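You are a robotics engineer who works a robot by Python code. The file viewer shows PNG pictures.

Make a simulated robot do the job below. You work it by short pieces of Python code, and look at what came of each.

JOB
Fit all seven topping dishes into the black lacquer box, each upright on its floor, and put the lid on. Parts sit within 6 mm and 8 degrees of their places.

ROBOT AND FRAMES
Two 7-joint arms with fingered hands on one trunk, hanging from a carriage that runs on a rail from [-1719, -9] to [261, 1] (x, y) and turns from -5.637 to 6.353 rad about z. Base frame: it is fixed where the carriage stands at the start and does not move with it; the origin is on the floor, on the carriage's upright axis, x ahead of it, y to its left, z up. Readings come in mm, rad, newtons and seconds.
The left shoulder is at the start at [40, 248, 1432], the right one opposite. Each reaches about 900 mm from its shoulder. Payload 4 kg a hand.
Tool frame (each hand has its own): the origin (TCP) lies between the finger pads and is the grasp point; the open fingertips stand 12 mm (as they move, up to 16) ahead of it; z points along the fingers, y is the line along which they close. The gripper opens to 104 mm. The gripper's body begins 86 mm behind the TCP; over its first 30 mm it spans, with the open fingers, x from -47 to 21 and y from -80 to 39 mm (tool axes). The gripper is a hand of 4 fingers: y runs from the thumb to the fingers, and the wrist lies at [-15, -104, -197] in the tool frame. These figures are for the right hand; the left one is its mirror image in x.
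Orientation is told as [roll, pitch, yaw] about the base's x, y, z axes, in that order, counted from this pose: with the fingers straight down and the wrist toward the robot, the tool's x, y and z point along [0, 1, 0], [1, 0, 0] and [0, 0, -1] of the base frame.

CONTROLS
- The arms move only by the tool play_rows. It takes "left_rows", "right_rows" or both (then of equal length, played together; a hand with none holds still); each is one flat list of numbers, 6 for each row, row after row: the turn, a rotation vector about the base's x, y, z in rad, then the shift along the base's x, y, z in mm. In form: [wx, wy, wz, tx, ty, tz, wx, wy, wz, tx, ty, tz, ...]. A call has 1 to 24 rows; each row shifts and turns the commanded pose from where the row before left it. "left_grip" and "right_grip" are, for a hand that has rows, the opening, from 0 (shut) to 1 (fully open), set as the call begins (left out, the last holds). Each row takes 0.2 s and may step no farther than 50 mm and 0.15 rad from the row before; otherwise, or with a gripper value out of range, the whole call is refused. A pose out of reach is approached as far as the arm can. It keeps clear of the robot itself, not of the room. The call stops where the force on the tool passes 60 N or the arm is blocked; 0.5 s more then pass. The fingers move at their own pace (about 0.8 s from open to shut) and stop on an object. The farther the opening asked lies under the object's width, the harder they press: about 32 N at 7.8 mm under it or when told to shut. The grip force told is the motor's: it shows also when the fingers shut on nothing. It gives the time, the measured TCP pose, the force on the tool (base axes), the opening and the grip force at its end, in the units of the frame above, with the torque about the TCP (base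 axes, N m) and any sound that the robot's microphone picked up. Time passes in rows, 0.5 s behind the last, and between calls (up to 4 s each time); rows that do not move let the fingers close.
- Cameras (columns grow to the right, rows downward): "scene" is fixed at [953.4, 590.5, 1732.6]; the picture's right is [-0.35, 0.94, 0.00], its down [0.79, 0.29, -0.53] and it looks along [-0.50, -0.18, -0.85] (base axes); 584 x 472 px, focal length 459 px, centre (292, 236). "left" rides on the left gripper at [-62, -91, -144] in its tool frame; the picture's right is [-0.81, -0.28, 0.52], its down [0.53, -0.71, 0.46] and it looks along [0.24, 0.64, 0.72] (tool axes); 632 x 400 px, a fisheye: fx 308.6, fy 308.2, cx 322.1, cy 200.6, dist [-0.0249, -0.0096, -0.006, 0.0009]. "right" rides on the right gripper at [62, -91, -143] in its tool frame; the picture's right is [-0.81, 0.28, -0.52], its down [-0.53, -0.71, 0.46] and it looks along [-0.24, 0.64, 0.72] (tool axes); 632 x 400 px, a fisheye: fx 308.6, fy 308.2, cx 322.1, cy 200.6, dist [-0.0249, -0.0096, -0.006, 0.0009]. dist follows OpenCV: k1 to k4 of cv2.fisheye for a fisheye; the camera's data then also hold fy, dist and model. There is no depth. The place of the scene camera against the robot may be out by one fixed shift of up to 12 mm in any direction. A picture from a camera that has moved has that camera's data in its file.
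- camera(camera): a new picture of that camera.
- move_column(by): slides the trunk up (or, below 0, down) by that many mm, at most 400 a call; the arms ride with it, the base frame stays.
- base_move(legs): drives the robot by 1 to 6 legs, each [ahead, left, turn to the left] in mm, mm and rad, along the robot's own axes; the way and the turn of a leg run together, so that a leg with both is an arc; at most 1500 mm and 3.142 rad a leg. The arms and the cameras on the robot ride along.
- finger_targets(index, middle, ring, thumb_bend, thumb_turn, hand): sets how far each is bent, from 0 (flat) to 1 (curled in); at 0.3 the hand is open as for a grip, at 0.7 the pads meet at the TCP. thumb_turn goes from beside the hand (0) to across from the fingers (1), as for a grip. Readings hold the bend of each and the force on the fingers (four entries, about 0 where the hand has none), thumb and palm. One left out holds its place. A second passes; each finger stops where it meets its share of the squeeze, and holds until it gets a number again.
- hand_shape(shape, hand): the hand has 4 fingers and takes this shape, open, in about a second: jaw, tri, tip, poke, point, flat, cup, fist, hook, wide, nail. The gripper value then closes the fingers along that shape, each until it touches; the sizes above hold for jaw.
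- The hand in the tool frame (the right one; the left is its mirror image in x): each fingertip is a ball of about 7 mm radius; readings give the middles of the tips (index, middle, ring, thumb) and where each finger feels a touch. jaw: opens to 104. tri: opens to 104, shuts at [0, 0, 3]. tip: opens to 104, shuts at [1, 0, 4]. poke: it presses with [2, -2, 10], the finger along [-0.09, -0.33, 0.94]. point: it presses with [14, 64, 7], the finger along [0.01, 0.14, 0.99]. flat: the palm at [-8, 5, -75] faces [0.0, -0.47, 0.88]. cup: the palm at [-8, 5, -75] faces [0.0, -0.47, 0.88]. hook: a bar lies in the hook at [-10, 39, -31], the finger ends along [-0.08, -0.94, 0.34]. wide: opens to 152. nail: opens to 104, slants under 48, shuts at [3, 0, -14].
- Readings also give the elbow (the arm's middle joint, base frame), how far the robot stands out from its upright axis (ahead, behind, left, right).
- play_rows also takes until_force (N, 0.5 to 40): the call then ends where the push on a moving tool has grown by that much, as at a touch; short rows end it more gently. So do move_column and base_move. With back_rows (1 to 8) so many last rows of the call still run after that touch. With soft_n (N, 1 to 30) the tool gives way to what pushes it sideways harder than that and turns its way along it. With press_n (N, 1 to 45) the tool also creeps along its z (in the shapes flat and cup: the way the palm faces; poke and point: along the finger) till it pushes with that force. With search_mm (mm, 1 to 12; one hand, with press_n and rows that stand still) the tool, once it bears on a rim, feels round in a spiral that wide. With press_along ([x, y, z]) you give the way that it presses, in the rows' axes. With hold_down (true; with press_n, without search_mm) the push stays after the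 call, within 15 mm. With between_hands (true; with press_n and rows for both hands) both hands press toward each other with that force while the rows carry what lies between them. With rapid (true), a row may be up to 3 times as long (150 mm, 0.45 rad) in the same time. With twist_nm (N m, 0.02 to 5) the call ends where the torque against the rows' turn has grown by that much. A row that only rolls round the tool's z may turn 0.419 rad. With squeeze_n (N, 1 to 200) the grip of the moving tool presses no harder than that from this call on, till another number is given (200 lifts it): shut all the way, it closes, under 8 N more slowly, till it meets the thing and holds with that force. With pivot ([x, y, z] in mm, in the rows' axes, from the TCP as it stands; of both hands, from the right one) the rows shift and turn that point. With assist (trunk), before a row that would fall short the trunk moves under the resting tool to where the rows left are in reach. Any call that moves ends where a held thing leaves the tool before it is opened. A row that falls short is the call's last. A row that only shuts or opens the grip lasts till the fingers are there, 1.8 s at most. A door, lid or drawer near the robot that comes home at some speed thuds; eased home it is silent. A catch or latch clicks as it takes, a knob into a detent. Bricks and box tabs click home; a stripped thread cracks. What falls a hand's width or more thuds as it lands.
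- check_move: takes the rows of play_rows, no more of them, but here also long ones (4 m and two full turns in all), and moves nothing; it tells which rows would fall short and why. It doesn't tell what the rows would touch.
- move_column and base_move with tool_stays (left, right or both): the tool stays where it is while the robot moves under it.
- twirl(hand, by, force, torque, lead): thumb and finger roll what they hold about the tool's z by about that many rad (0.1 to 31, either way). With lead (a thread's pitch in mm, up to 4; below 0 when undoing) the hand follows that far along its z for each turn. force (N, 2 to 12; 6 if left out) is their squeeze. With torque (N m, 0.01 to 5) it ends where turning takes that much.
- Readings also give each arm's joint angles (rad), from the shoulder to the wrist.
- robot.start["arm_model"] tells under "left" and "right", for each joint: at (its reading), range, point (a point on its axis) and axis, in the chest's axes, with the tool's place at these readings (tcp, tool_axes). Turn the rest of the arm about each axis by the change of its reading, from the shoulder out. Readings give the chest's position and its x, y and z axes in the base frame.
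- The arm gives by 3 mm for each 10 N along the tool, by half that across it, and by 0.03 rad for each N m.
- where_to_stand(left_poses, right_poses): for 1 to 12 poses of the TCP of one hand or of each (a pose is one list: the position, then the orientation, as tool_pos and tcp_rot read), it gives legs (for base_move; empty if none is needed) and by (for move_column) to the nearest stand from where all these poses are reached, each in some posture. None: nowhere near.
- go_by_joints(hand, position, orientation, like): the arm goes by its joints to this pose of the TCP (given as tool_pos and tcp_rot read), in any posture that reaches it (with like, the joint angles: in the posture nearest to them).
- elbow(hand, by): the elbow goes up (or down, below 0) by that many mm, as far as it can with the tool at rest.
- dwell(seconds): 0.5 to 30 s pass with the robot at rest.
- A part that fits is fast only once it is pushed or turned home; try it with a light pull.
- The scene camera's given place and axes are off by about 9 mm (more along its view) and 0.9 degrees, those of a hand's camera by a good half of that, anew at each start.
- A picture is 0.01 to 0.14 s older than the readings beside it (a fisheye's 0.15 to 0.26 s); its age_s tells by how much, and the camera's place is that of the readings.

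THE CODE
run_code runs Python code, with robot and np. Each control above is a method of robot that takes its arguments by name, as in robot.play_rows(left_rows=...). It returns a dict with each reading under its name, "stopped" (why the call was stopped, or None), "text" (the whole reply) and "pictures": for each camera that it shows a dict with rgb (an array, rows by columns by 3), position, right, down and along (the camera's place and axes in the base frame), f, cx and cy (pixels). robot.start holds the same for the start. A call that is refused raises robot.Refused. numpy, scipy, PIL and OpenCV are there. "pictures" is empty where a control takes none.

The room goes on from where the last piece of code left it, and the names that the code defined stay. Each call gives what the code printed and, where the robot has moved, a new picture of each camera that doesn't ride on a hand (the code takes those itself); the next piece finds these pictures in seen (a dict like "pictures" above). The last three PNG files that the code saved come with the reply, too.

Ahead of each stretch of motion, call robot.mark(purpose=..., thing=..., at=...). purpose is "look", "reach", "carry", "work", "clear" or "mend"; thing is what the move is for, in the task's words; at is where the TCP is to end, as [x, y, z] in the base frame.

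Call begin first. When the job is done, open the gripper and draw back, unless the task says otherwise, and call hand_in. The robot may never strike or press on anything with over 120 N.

Request:
begin()

```text
The code runs in /workdir/runs/start0.
time_s: 0.0
left_tool_pos: [291.8, 438.5, 1141.1]
left_tcp_rot: [0.0, 0.002, 0.001]
left_ft_force: [0.1, 0.7, -0.4]
left_wrist_torque: [0.04, 0.01, 0.01]
left_gripper_width: 103.7
left_finger_force: 0.1
left_shape: jaw
left_bend: [0.3, 0.3, 0.3, 0.3, 0.97]
left_finger forces: [0.0, 0.1, 0.1, 0.1, 0.0, 0.0]
left_fingertips: [[-5.7, 57.9, 2.9], [11.1, 59.1, 4.5], [27.9, 60.3, 0.1], [-0.3, -59.0, 2.7]]
left_joint angles: [-0.829, 0.503, 0.876, 2.51, 0.979, -1.279, -0.01]
left_elbow: [-149.4, 424.0, 1233.1]
right_tool_pos: [384.0, 64.4, 1122.7]
right_tcp_rot: [0.0, -0.001, -0.001]
right_ft_force: [0.1, 0.2, -0.5]
right_wrist_torque: [0.01, 0.0, 0.05]
right_gripper_width: 103.6
right_finger_force: 0.1
right_shape: jaw
right_bend: [0.3, 0.3, 0.3, 0.3, 0.97]
right_finger forces: [0.1, 0.0, 0.0, 0.0, 0.0, 0.0]
right_fingertips: [[6.6, 58.1, 2.9], [-11.7, 59.2, 4.4], [-28.0, 59.4, 0.5], [-0.2, -58.4, 2.4]]
right_joint angles: [0.314, -0.005, -0.993, 2.075, -0.293, -1.881, 0.874]
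right_elbow: [155.4, -221.2, 1130.9]
trunk travel left (down, up): [-554.0, 209.0]
robot x, y, heading: [1.5, 3.8, 0.001]
stands out: [460.0, 223.0, 517.0, 317.0]
chest position: [-0.9, -0.2, 1431.8]
chest axes: [[1.0, 0.0, 0.0], [0.0, 1.0, 0.0], [0.0, 0.0, 1.0]]
at 0 s; pictures: scene
```

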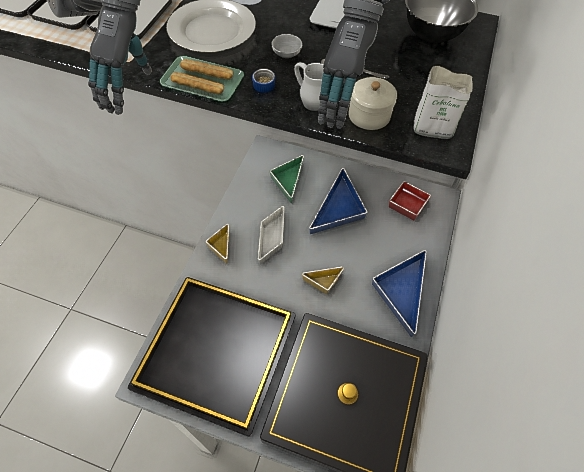

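```python
from PIL import Image
import cv2, json, pickle
print(robot.start.keys())
print(json.dumps(robot.start['arm_model'], default=lambda o: o.tolist() if hasattr(o,'tolist') else str(o)))
P={}
for c in ['scene','left','right']:
    r=robot.camera(camera=c)
    p=r['pictures'][c]; P[c]=p
    print(c,{k:v for k,v in p.items() if k!='rgb'})
    im=Image.fromarray(p['rgb'])
    s=3 if c=='scene' else 2
    im.resize((im.width*s,im.height*s),Image.LANCZOS).save(f'{c}0.png')
print(r['text'])
```

```text
dict_keys(['stopped', 'text', 'time_s', 'left_tool_pos', 'left_tcp_rot', 'left_ft_force', 'left_wrist_torque', 'left_gripper_width', 'left_finger_force', 'left_shape', 'left_bend', 'left_finger forces', 'left_fingertips', 'left_joint angles', 'left_elbow', 'right_tool_pos', 'right_tcp_rot', 'right_ft_force', 'right_wrist_torque', 'right_gripper_width', 'right_finger_force', 'right_shape', 'right_bend', 'right_finger forces', 'right_fingertips', 'right_joint angles', 'right_elbow', 'trunk travel left (down, up)', 'robot x, y, heading', 'stands out', 'chest position', 'chest axes', 'pictures', 'arm_model'])
{"left": {"at": [-0.82886, 0.50248, 0.87685, 2.50996, 0.97948, -1.28002, -0.00977], "range": [[-1.15192, 2.96706], [-0.40143, 2.56563], [-2.56563, 2.56563], [0.03491, 2.51327], [-2.86234, 2.86234], [-2.00713, 2.00713], [-3.00197, 3.00197]], "point": [[40.0, 176.5, 0.0], [40.0, 248.3, 0.0], [-22.9, 295.1, -57.6], [-147.9, 425.3, -199.0], [-36.7, 451.8, -176.1], [187.5, 453.9, -93.1], [220.5, 453.9, -137.0]], "axis": [[0.0, -1.0, 0.0], [0.6758, 0.0, -0.7371], [0.646, -0.4816, 0.5922], [0.2925, -0.5605, -0.7748], [-0.9377, -0.0091, -0.3474], [0.0073, -1.0, 0.0066], [-0.6017, 0.0009, 0.7988]], "slides": [false, false, false, false, false, false, false], "tcp": [291.9, 438.7,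 -290.3], "tool_axes": [[0.0006, 1.0, -0.0007], [1.0, -0.0006, -0.0002], [-0.0002, -0.0007, -1.0]]}, "right": {"at": [0.31433, -0.00524, -0.99362, 2.07467, -0.29322, -1.88077, 0.87511], "range": [[-1.15192, 2.96706], [-0.40143, 2.56563], [-2.56563, 2.56563], [0.03491, 2.51327], [-2.86234, 2.86234], [-2.00713, 2.00713], [-3.00197, 3.00197]], "point": [[40.0, -176.5, 0.0], [40.0, -248.3, 0.0], [70.1, -247.8, -92.5], [156.3, -220.8, -303.2], [206.5, -125.9, -257.6], [279.1, 48.9, -111.6], [312.2, 48.9, -155.6]], "axis": [[0.0, -1.0, 0.0], [-0.951, 0.0, -0.3092], [0.3092, 0.0053, -0.951], [0.7978, -0.5456, 0.2564], [0.3039, 0.7313, 0.6106], [0.6132, -0.6406, 0.4621], [0.6017, -0.0002, -0.7987]], "slides": [false, false, false, false, false, false, false], "tcp": [383.5, 63.8, -308.9], "tool_axes": [[-0.0002, 1.0, -0.0004], [1.0, 0.0002, -0.0002], [-0.0002, -0.0004, -1.0]]}}
scene {'position': array([ 953.4,  590.5, 1732.6]), 'right': array([-0.3476,  0.9376,  0.    ]), 'down': array([ 0.7939,  0.2943, -0.5321]), 'along': array([-0.4989, -0.185 , -0.8467]), 'f': 458.9, 'cx': 292.0, 'cy': 236.0, 'age_s': 0.107}
left {'position': array([ 199.2,  375.6, 1286. ]), 'right': array([-0.2748, -0.8106, -0.5171]), 'down': array([-0.714 ,  0.5323, -0.4549]), 'along': array([ 0.644 ,  0.2442, -0.725 ]), 'f': 308.6, 'cx': 322.1, 'cy': 200.6, 'fy': 308.2, 'dist': array([-0.0249, -0.0096, -0.006 ,  0.0009]), 'model': 'fisheye', 'age_s': 0.166}
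right {'position': array([ 293.1,  126.8, 1267.6]), 'right': array([ 0.2755, -0.8109,  0.5163]), 'down': array([-0.7137, -0.5323, -0.4553]), 'along': array([ 0.644 , -0.243 , -0.7254]), 'f': 308.6, 'cx': 322.1, 'cy': 200.6, 'fy': 308.2, 'dist': array([-0.0249, -0.0096, -0.006 ,  0.0009]), 'model': 'fisheye', 'age_s': 0.212}
taken
at 0 s; pictures: scene0.png, left0.png, right0.png
```

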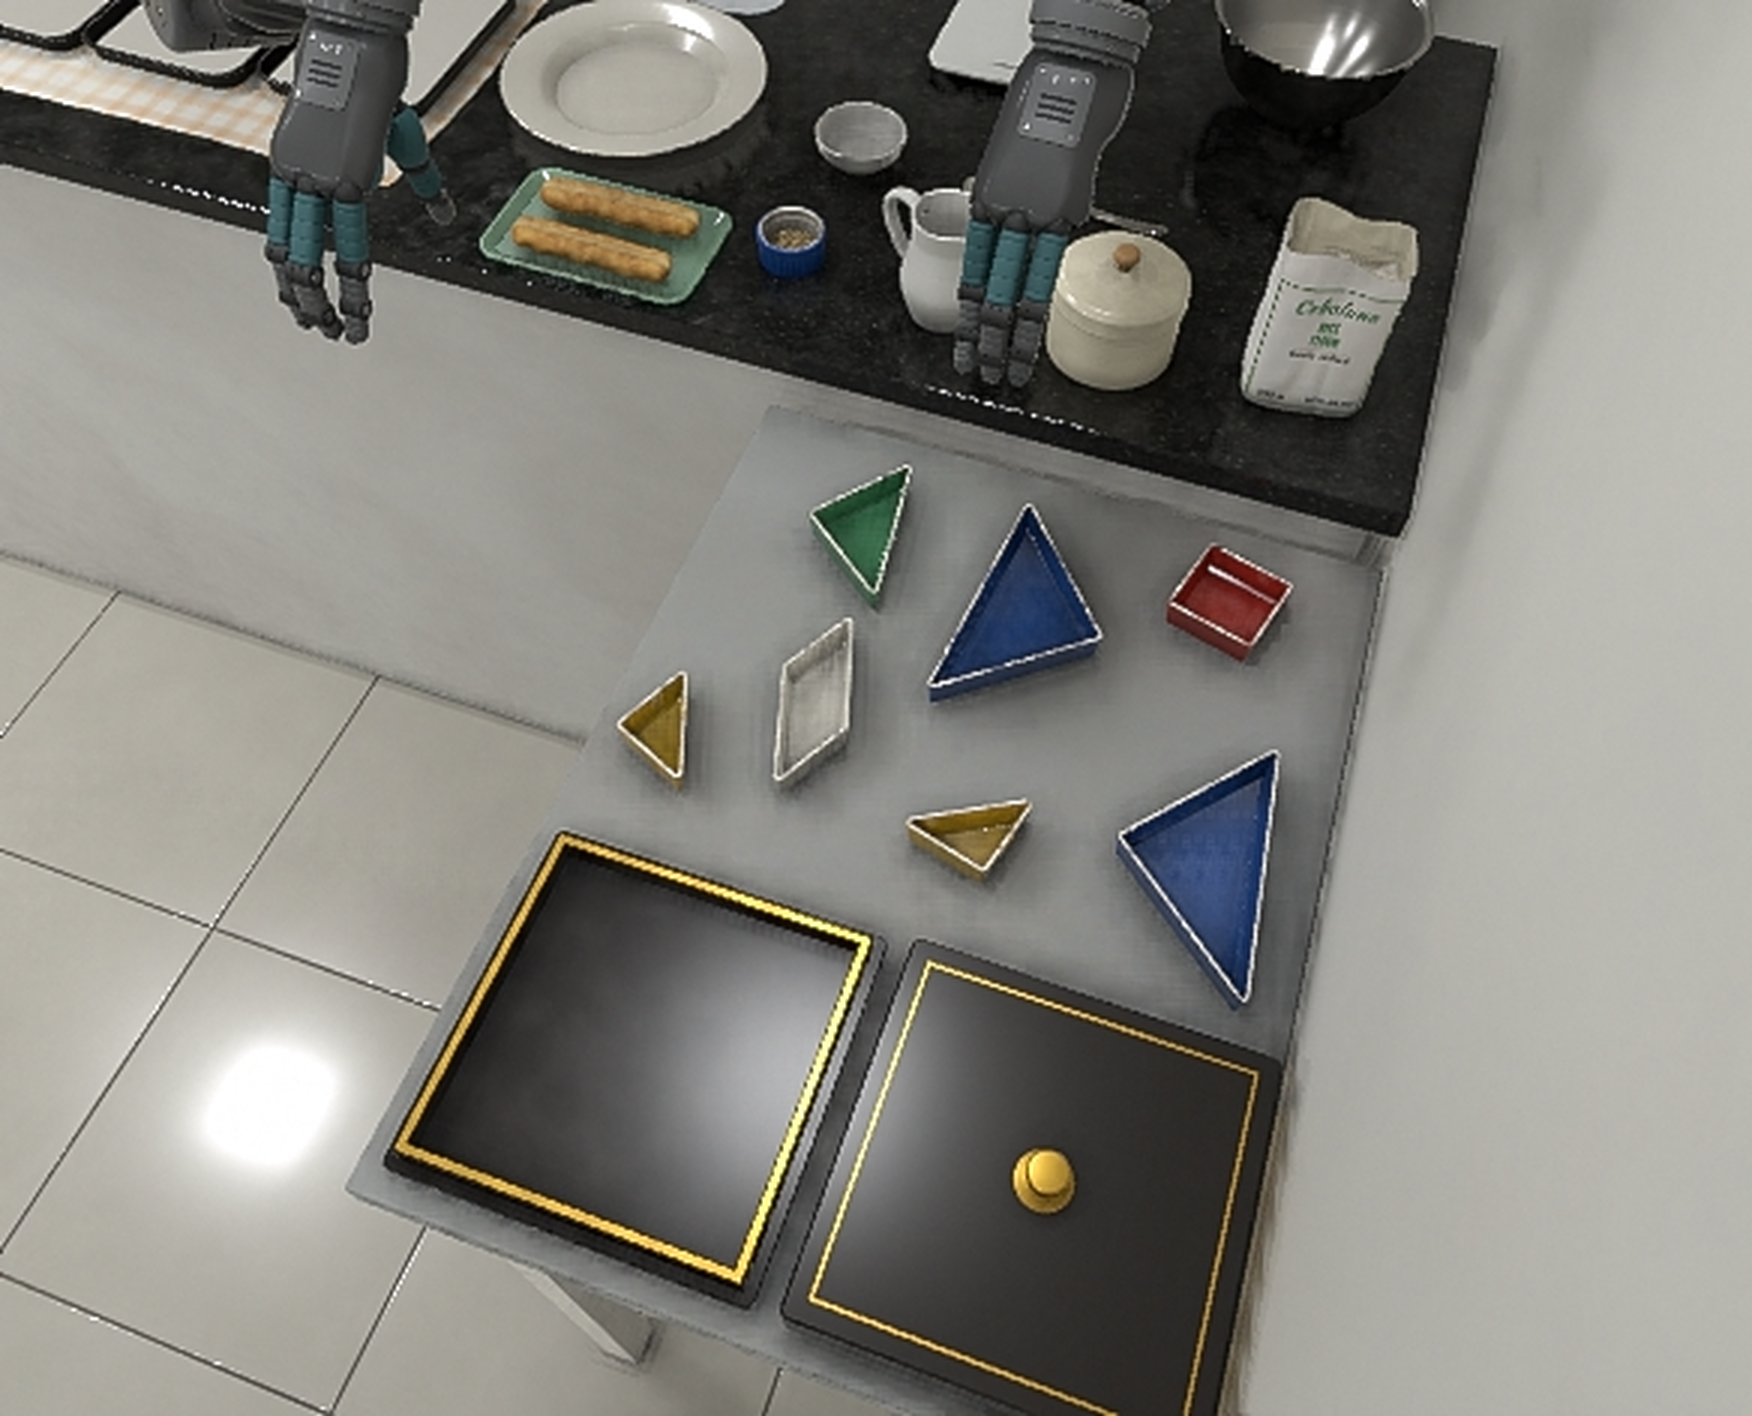

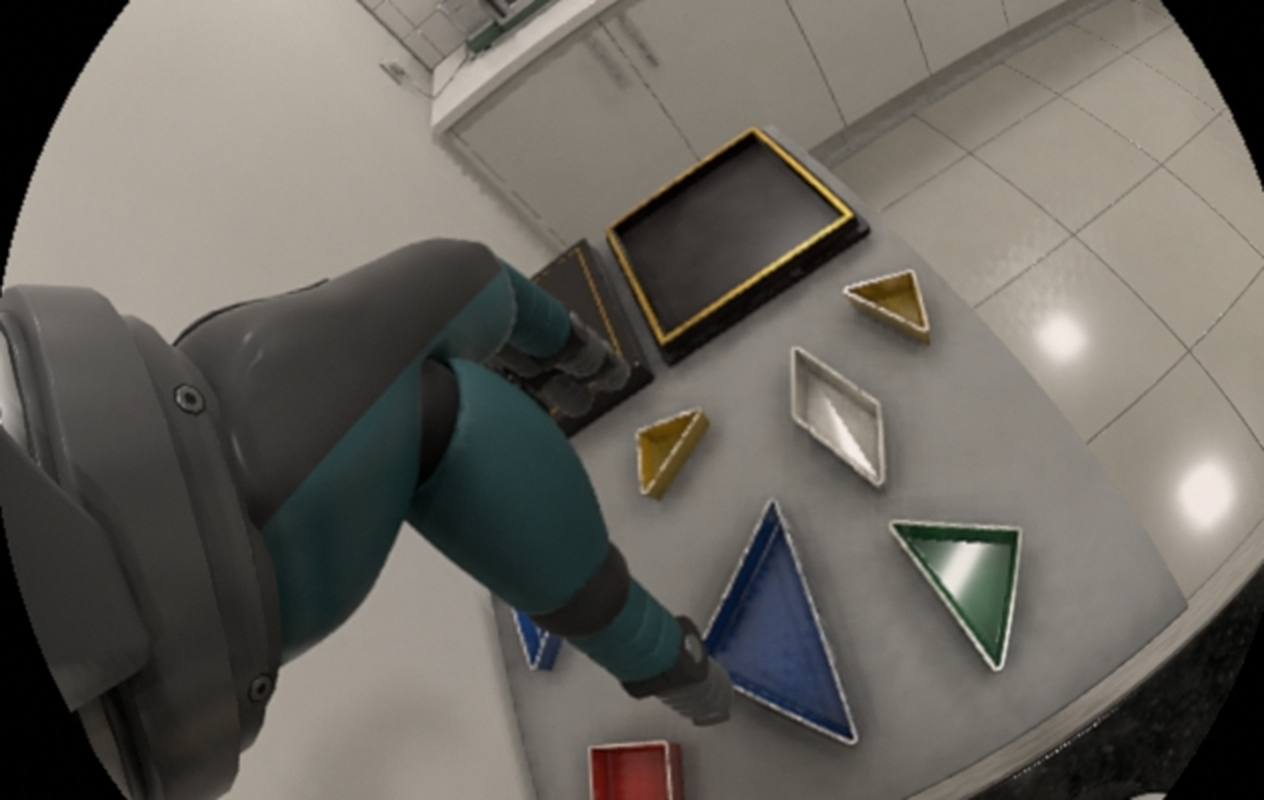

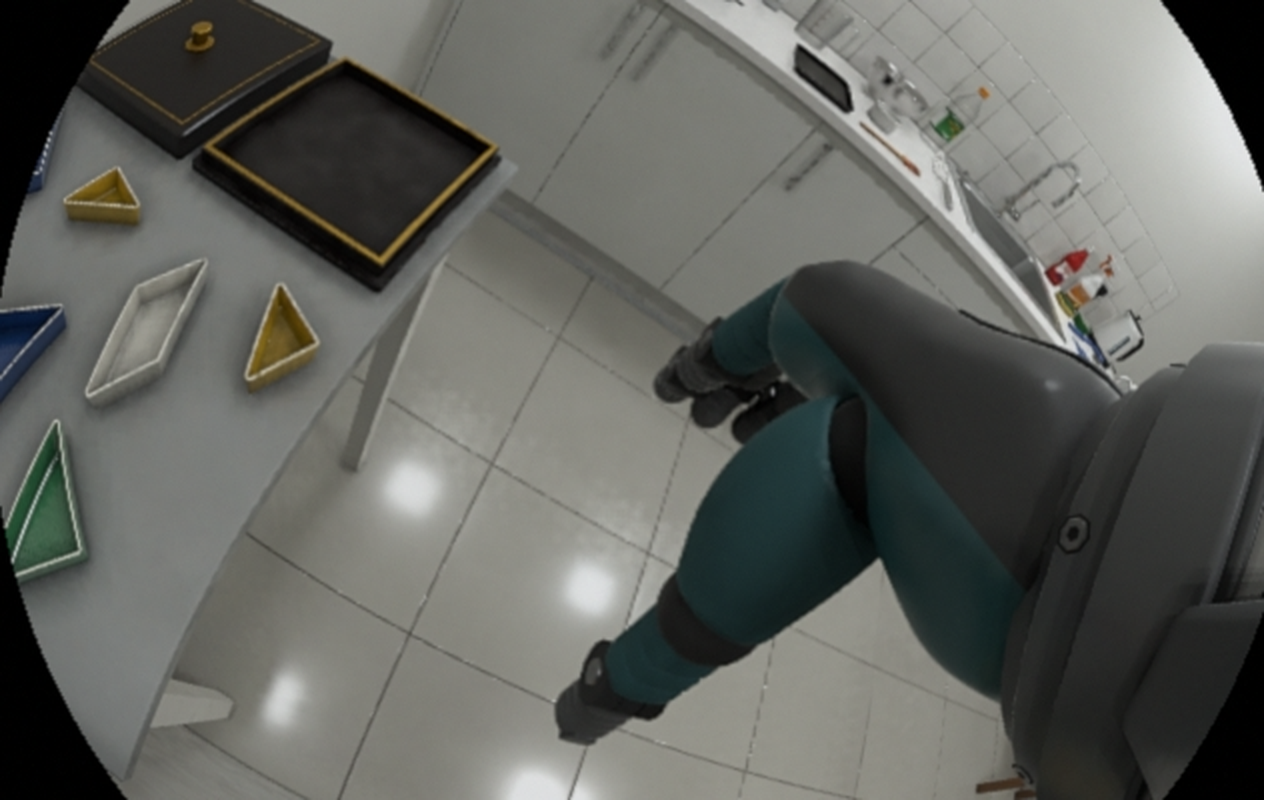

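```python
def grab(c,n=4):
    acc=[];
    for i in range(n):
        p=robot.camera(camera=c)['pictures'][c]; acc.append(p['rgb'].astype(float))
    p=dict(p); p['img']=np.mean(acc,0); p['cam']=c
    return p
def ray(p,u,v):
    fy=p.get('fy',p['f'])
    x=(u-p['cx'])/p['f']; y=(v-p['cy'])/fy
    if p.get('model')=='fisheye':
        td=np.hypot(x,y); k=p['dist']; t=td
        for i in range(20):
            f=t*(1+k[0]*t**2+k[1]*t**4+k[2]*t**6+k[3]*t**8)-td
            df=1+3*k[0]*t**2+5*k[1]*t**4+7*k[2]*t**6+9*k[3]*t**8
            t-=f/df
        s=np.sin(t)/max(td,1e-9); d=np.array([x*s,y*s,np.cos(t)])
    else: d=np.array([x,y,1.]); d/=np.linalg.norm(d)
    return d[0]*p['right']+d[1]*p['down']+d[2]*p['along']
def proj(p,X):
    X=np.atleast_2d(np.array(X,float))-p['position']
    x=X@p['right']; y=X@p['down']; z=X@p['along']
    fy=p.get('fy',p['f'])
    if p.get('model')=='fisheye':
        r=np.hypot(x,y); t=np.arctan2(r,z); k=p['dist']
        td=t*(1+k[0]*t**2+k[1]*t**4+k[2]*t**6+k[3]*t**8)
        s=td/np.maximum(r,1e-9)
        return np.stack([p['cx']+p['f']*x*s,p['cy']+fy*y*s],1)
    return np.stack([p['cx']+p['f']*x/z,p['cy']+fy*y/z],1)
def onz(p,u,v,z):
    d=ray(p,u,v); return p['position']+d*(z-p['position'][2])/d[2]
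def tri(obs):
    A=np.zeros((3,3));b=np.zeros(3)
    for p,u,v in obs:
        d=ray(p,u,v); M=np.eye(3)-np.outer(d,d); A+=M; b+=M@p['position']
    X=np.linalg.solve(A,b)
    res=[np.linalg.norm(np.cross(X-p['position'],ray(p,u,v))) for p,u,v in obs]
    return X,np.round(res,1)
def crop(p,x0,y0,x1,y1,s,name,gain=1.0,gam=1.0):
    a=p['img'] if 'img' in p else p['rgb'].astype(float)
    a=(np.clip(a*gain/255,0,1)**gam*255).astype(np.uint8)
    im=Image.fromarray(a).crop((x0,y0,x1,y1)); im=im.resize((im.width*s,im.height*s),Image.BICUBIC); im.save(name); return im
S0=grab('scene',8);L0=grab('left',6);R0=grab('right',6)
print(np.abs(S0['img']-S0['rgb']).mean())
# rough triangulation
pts={'yelA_1':((684/3,673/3),(928/2,335/2),(248/2,380/2)),
'yelA_2':((619/3,725/3),(913/2,272/2),(318/2,343/2)),
'yelA_3':((680/3,779/3),(845/2,291/2),(281/2,286/2)),
'box_1':((563/3,833/3),(858/2,214/2),(381/2,264/2)),
'box_2':((872/3,938/3),(662/2,345/2),(203/2,149/2)),
'box_3':((741/3,1286/3),(606/2,233/2),(343/2,59/2)),
'box_4':((394/3,1147/3),(755/2,127/2),(499/2,148/2)),
'par_1':((851/3,619/3),(882/2,485/2),(88/2,396/2)),
'par_3':((777/3,780/3),(794/2,348/2),(206/2,260/2)),
'gr_1':((876/3,595/3),(892/2,522/2),(57/2,422/2)),
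'gr_2':((811/3,515/3),(1020/2,528/2),(83/2,553/2)),
}
for k,v in pts.items():
    o=[(p,a[0]-.5,a[1]-.5) for p,a in zip((S0,L0,R0),v)]
    print(k,*tri(o),'|LR',*tri(o[1:]),'|SL',*tri(o[:2]))
crop(S0,195,140,445,345,6,'a.png')
crop(S0,110,265,440,472,5,'b.png',gam=0.7)
crop(R0,0,0,270,210,6,'c.png',gam=0.7)
```

```text
0.584164707646467
yelA_1 [464.04097239 267.28665827 871.8256081 ] [12.2  8.5  5. ] |LR [465.2521626  273.88541605 864.57242079] [2.1 2.1] |SL [466.52478052 265.46218591 871.12631288] [10.2 10.2]
yelA_2 [522.82280711 242.19176418 872.76225568] [12.2  7.4  6.7] |LR [522.40861576 248.24400448 868.97827661] [3.1 3.1] |SL [526.22579426 240.09016966 873.17888929] [9.4 9.4]
yelA_3 [547.08600193 300.48669074 870.41729   ] [10.8  7.5  6.3] |LR [547.69317049 306.34031663 866.09784269] [4. 4.] |SL [550.56809949 299.4441622  872.24372725] [8.6 8.6]
box_1 [616.34182408 244.51455471 874.46256506] [11.6  4.9  7.6] |LR [611.39443882 250.02435165 876.21667795] [2.1 2.1] |SL [619.71146965 241.24419807 874.20635296] [7.9 7.9]
box_2 [612.83665758 470.68440186 873.11427975] [9.8 7.  5.7] |LR [613.4670315  477.05051424 870.17617335] [3.8 3.8] |SL [616.01675283 469.81008695 875.23659131] [7.8 7.8]
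box_3 [841.64112203 477.24361516 866.61608827] [12.9  7.6  6.8] |LR [842.82231178 484.83790518 863.4870653 ] [2.8 2.8] |SL [844.54198832 475.2366389  868.22338758] [10. 10.]
box_4 [845.24607477 248.2959053  870.80327059] [14.   8.   7.6] |LR [848.95102133 254.97048491 864.72605255] [3.1 3.1] |SL [847.86667278 246.18131839 873.4823908 ] [10.7 10.7]
par_1 [375.153168   363.95993872 875.29656393] [9.  7.3 3.8] |LR [375.38602304 370.30652586 868.94871563] [2.7 2.7] |SL [377.46711124 363.58499812 875.71060611] [7.9 7.9]
par_3 [523.6001569  366.42891787 873.21561319] [11.1  7.2  6.1] |LR [523.17757366 372.72520606 870.12755197] [3.4 3.4] |SL [527.09854655 365.1489999  874.01661113] [8.7 8.7]
gr_1 [345.69010261 372.46270743 875.07633294] [8.1 5.8 5.4] |LR [344.03739082 376.86400091 873.91487002] [3.6 3.6] |SL [348.9565849  371.88434716 875.14073651] [6.4 6.4]
gr_2 [290.93990982 296.86887992 875.95106404] [8.6 7.5 4.7] |LR [289.8565627  301.98442051 870.31001057] [3.9 3.9] |SL [293.84503323 296.72416782 876.44791216] [7.6 7.6]
at 0 s; pictures: a.png, b.png, c.png
```

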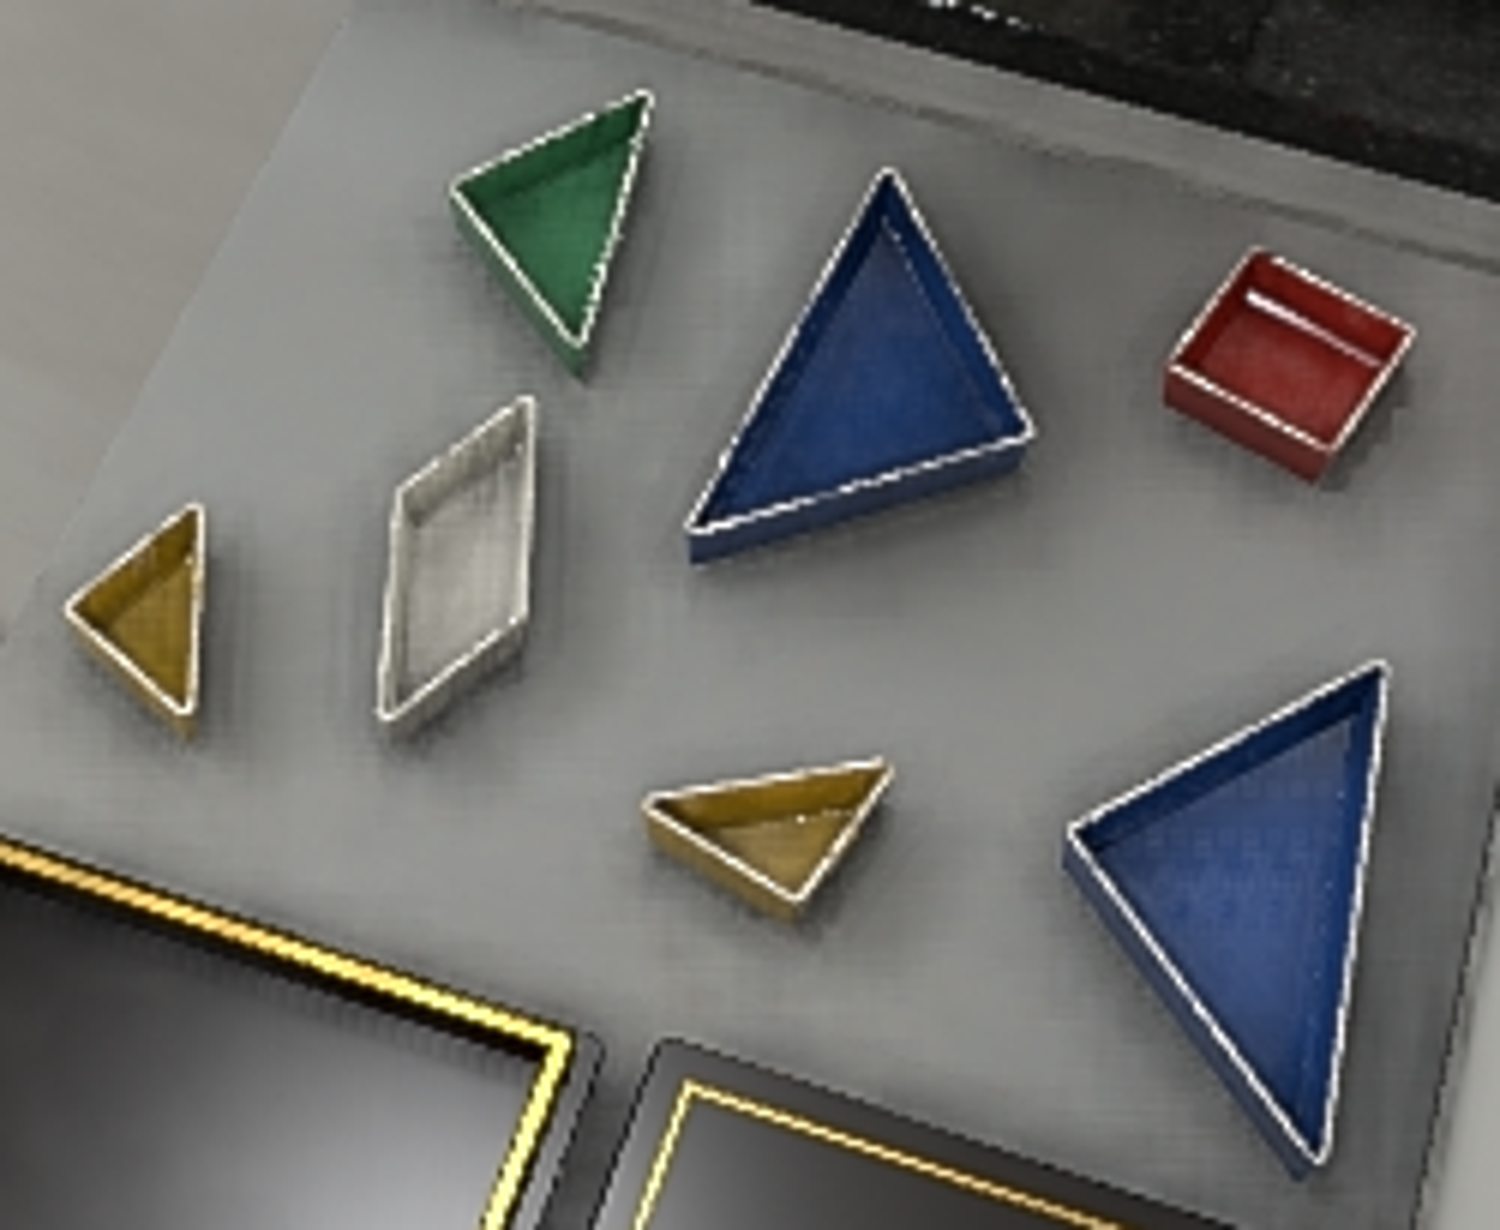

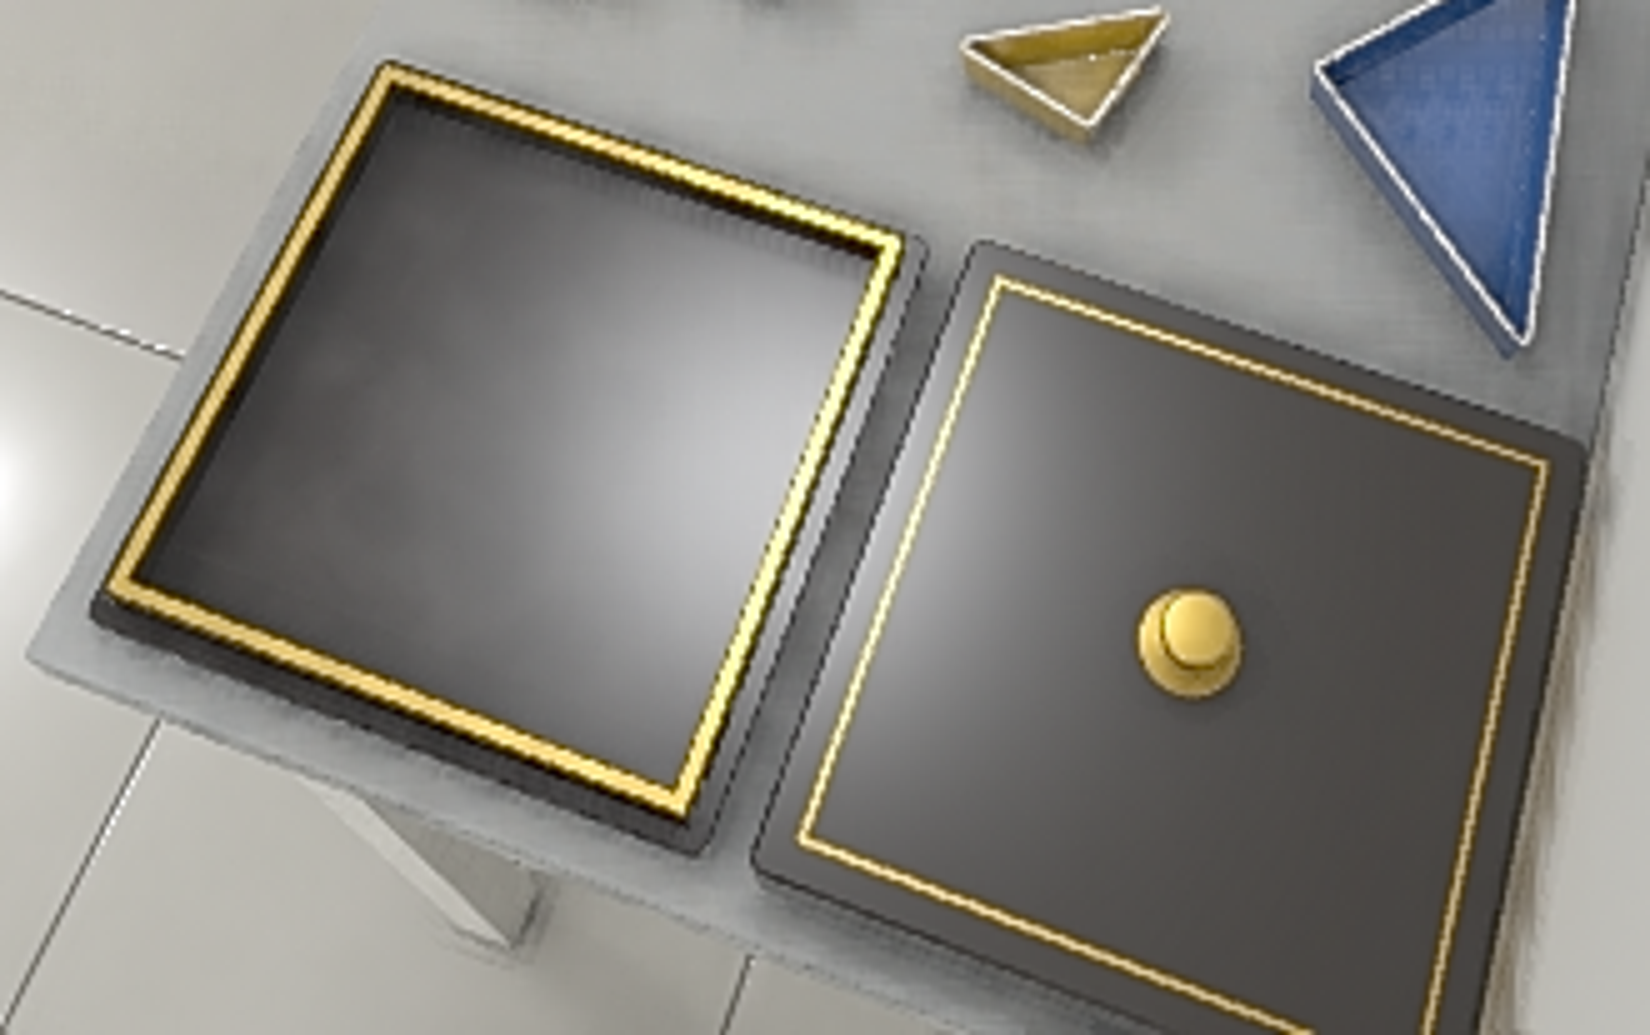

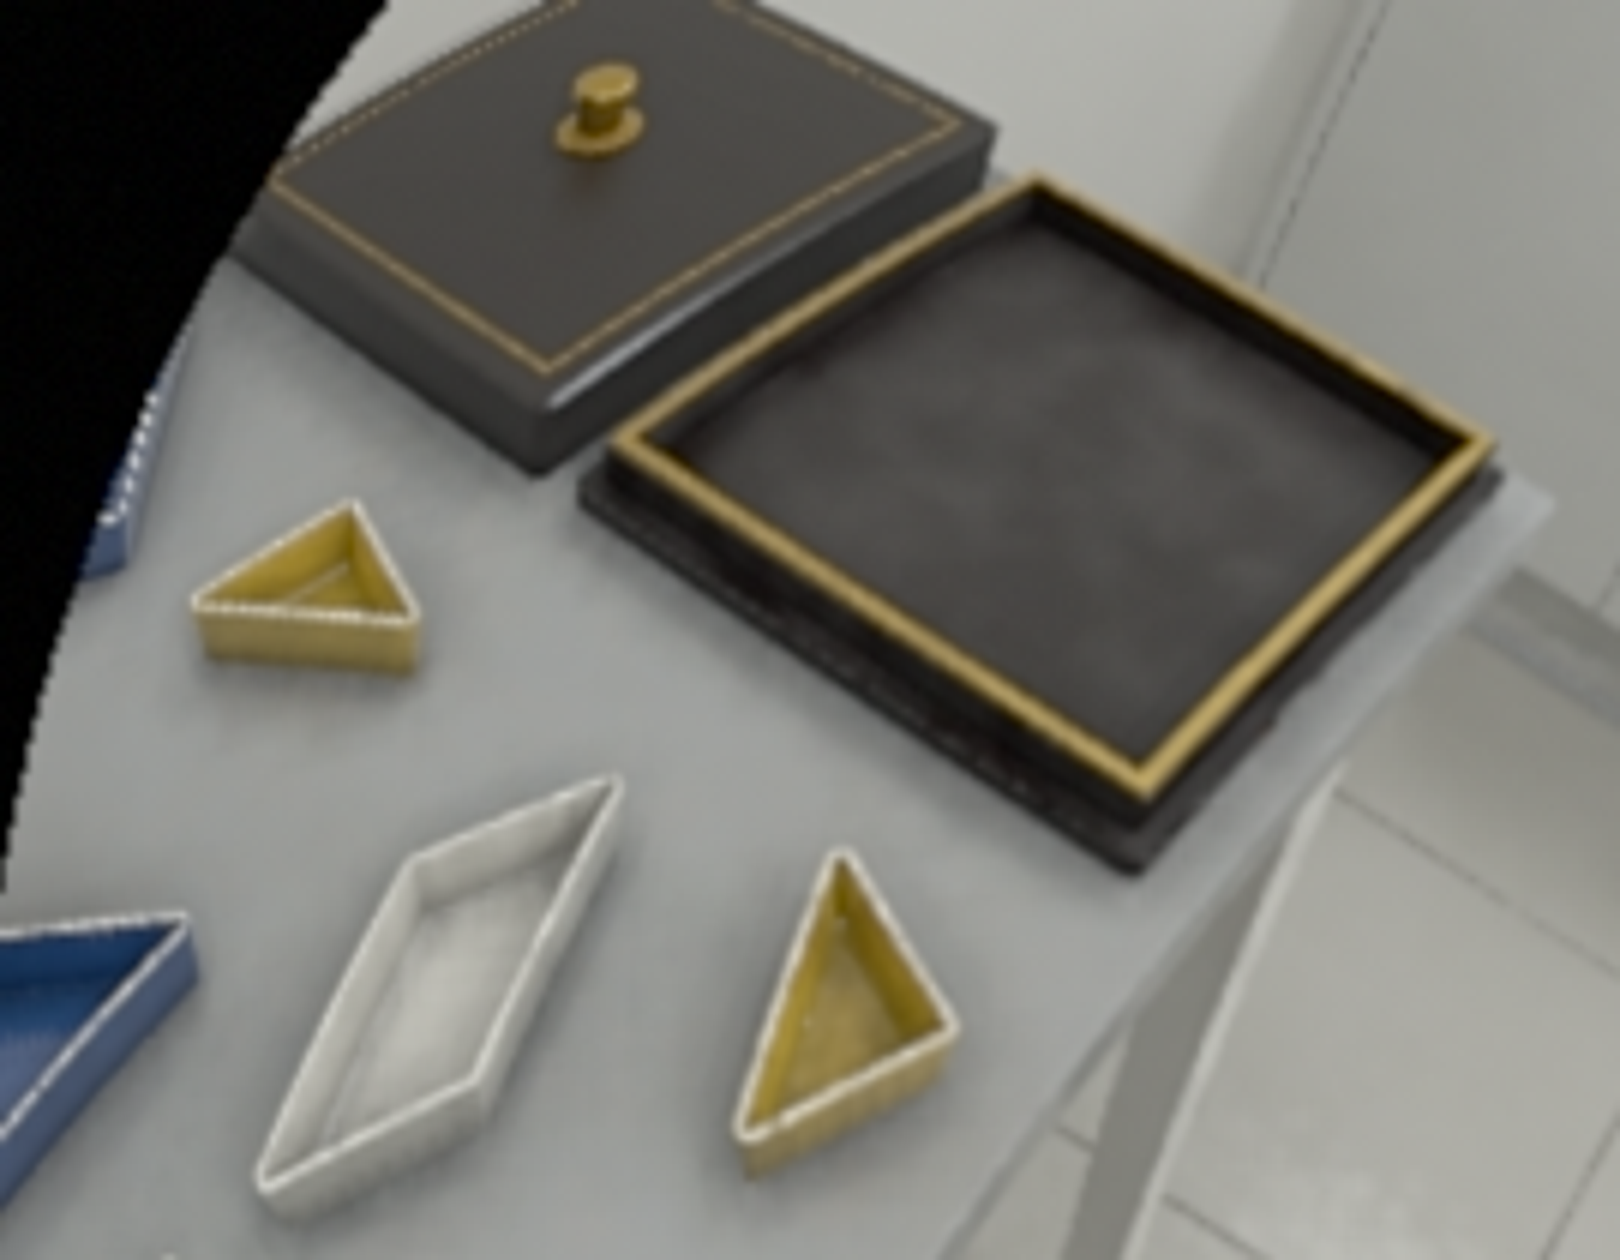

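```python
crop(L0,260,50,530,260,6,'a.png',gam=0.7)
crop(L0,240,190,530,400,6,'b.png',gam=0.7)
im=crop(S0,70,20,370,150,6,'c.png',gam=0.8)
from scipy.spatial.transform import Rotation as Rot
R0T=np.array([[0,1,0],[1,0,0],[0,0,-1.]]).T
def Rtool(rpy): return Rot.from_euler('xyz',rpy).as_matrix()@R0T
st=robot.start
from PIL import ImageDraw
d=ImageDraw.Draw(im)
for h in ['left','right']:
    T=np.array(st[h+'_fingertips'])@Rtool(st[h+'_tcp_rot']).T+np.array(st[h+'_tool_pos'])
    uv=proj(S0,T); print(h,uv, proj(L0 if h=='left' else R0,T))
    for u,v in uv:
        x=(u+.5-70)*6;y=(v+.5-20)*6; d.ellipse([x-20,y-20,x+20,y+20],outline='red')
im.save('c.png')
```

```text
left [[326.14861519 120.78058478]
 [334.71340171 124.17324493]
 [343.64105442 125.14303926]
 [347.45225573  81.0164524 ]] [[306.16435806 186.93019133]
 [288.65419334 199.42004952]
 [267.24006869 207.65434661]
 [353.98755094 349.53134585]]
right [[128.79530512 113.21683628]
 [120.35759399 111.83736842]
 [112.22401833 108.24937453]
 [156.07482983  74.25918067]] [[336.4170522  187.32460267]
 [355.77668331 201.0173074 ]
 [376.14574076 210.21655292]
 [289.96892875 351.51987003]]
at 0 s; pictures: a.png, b.png, c.png
```

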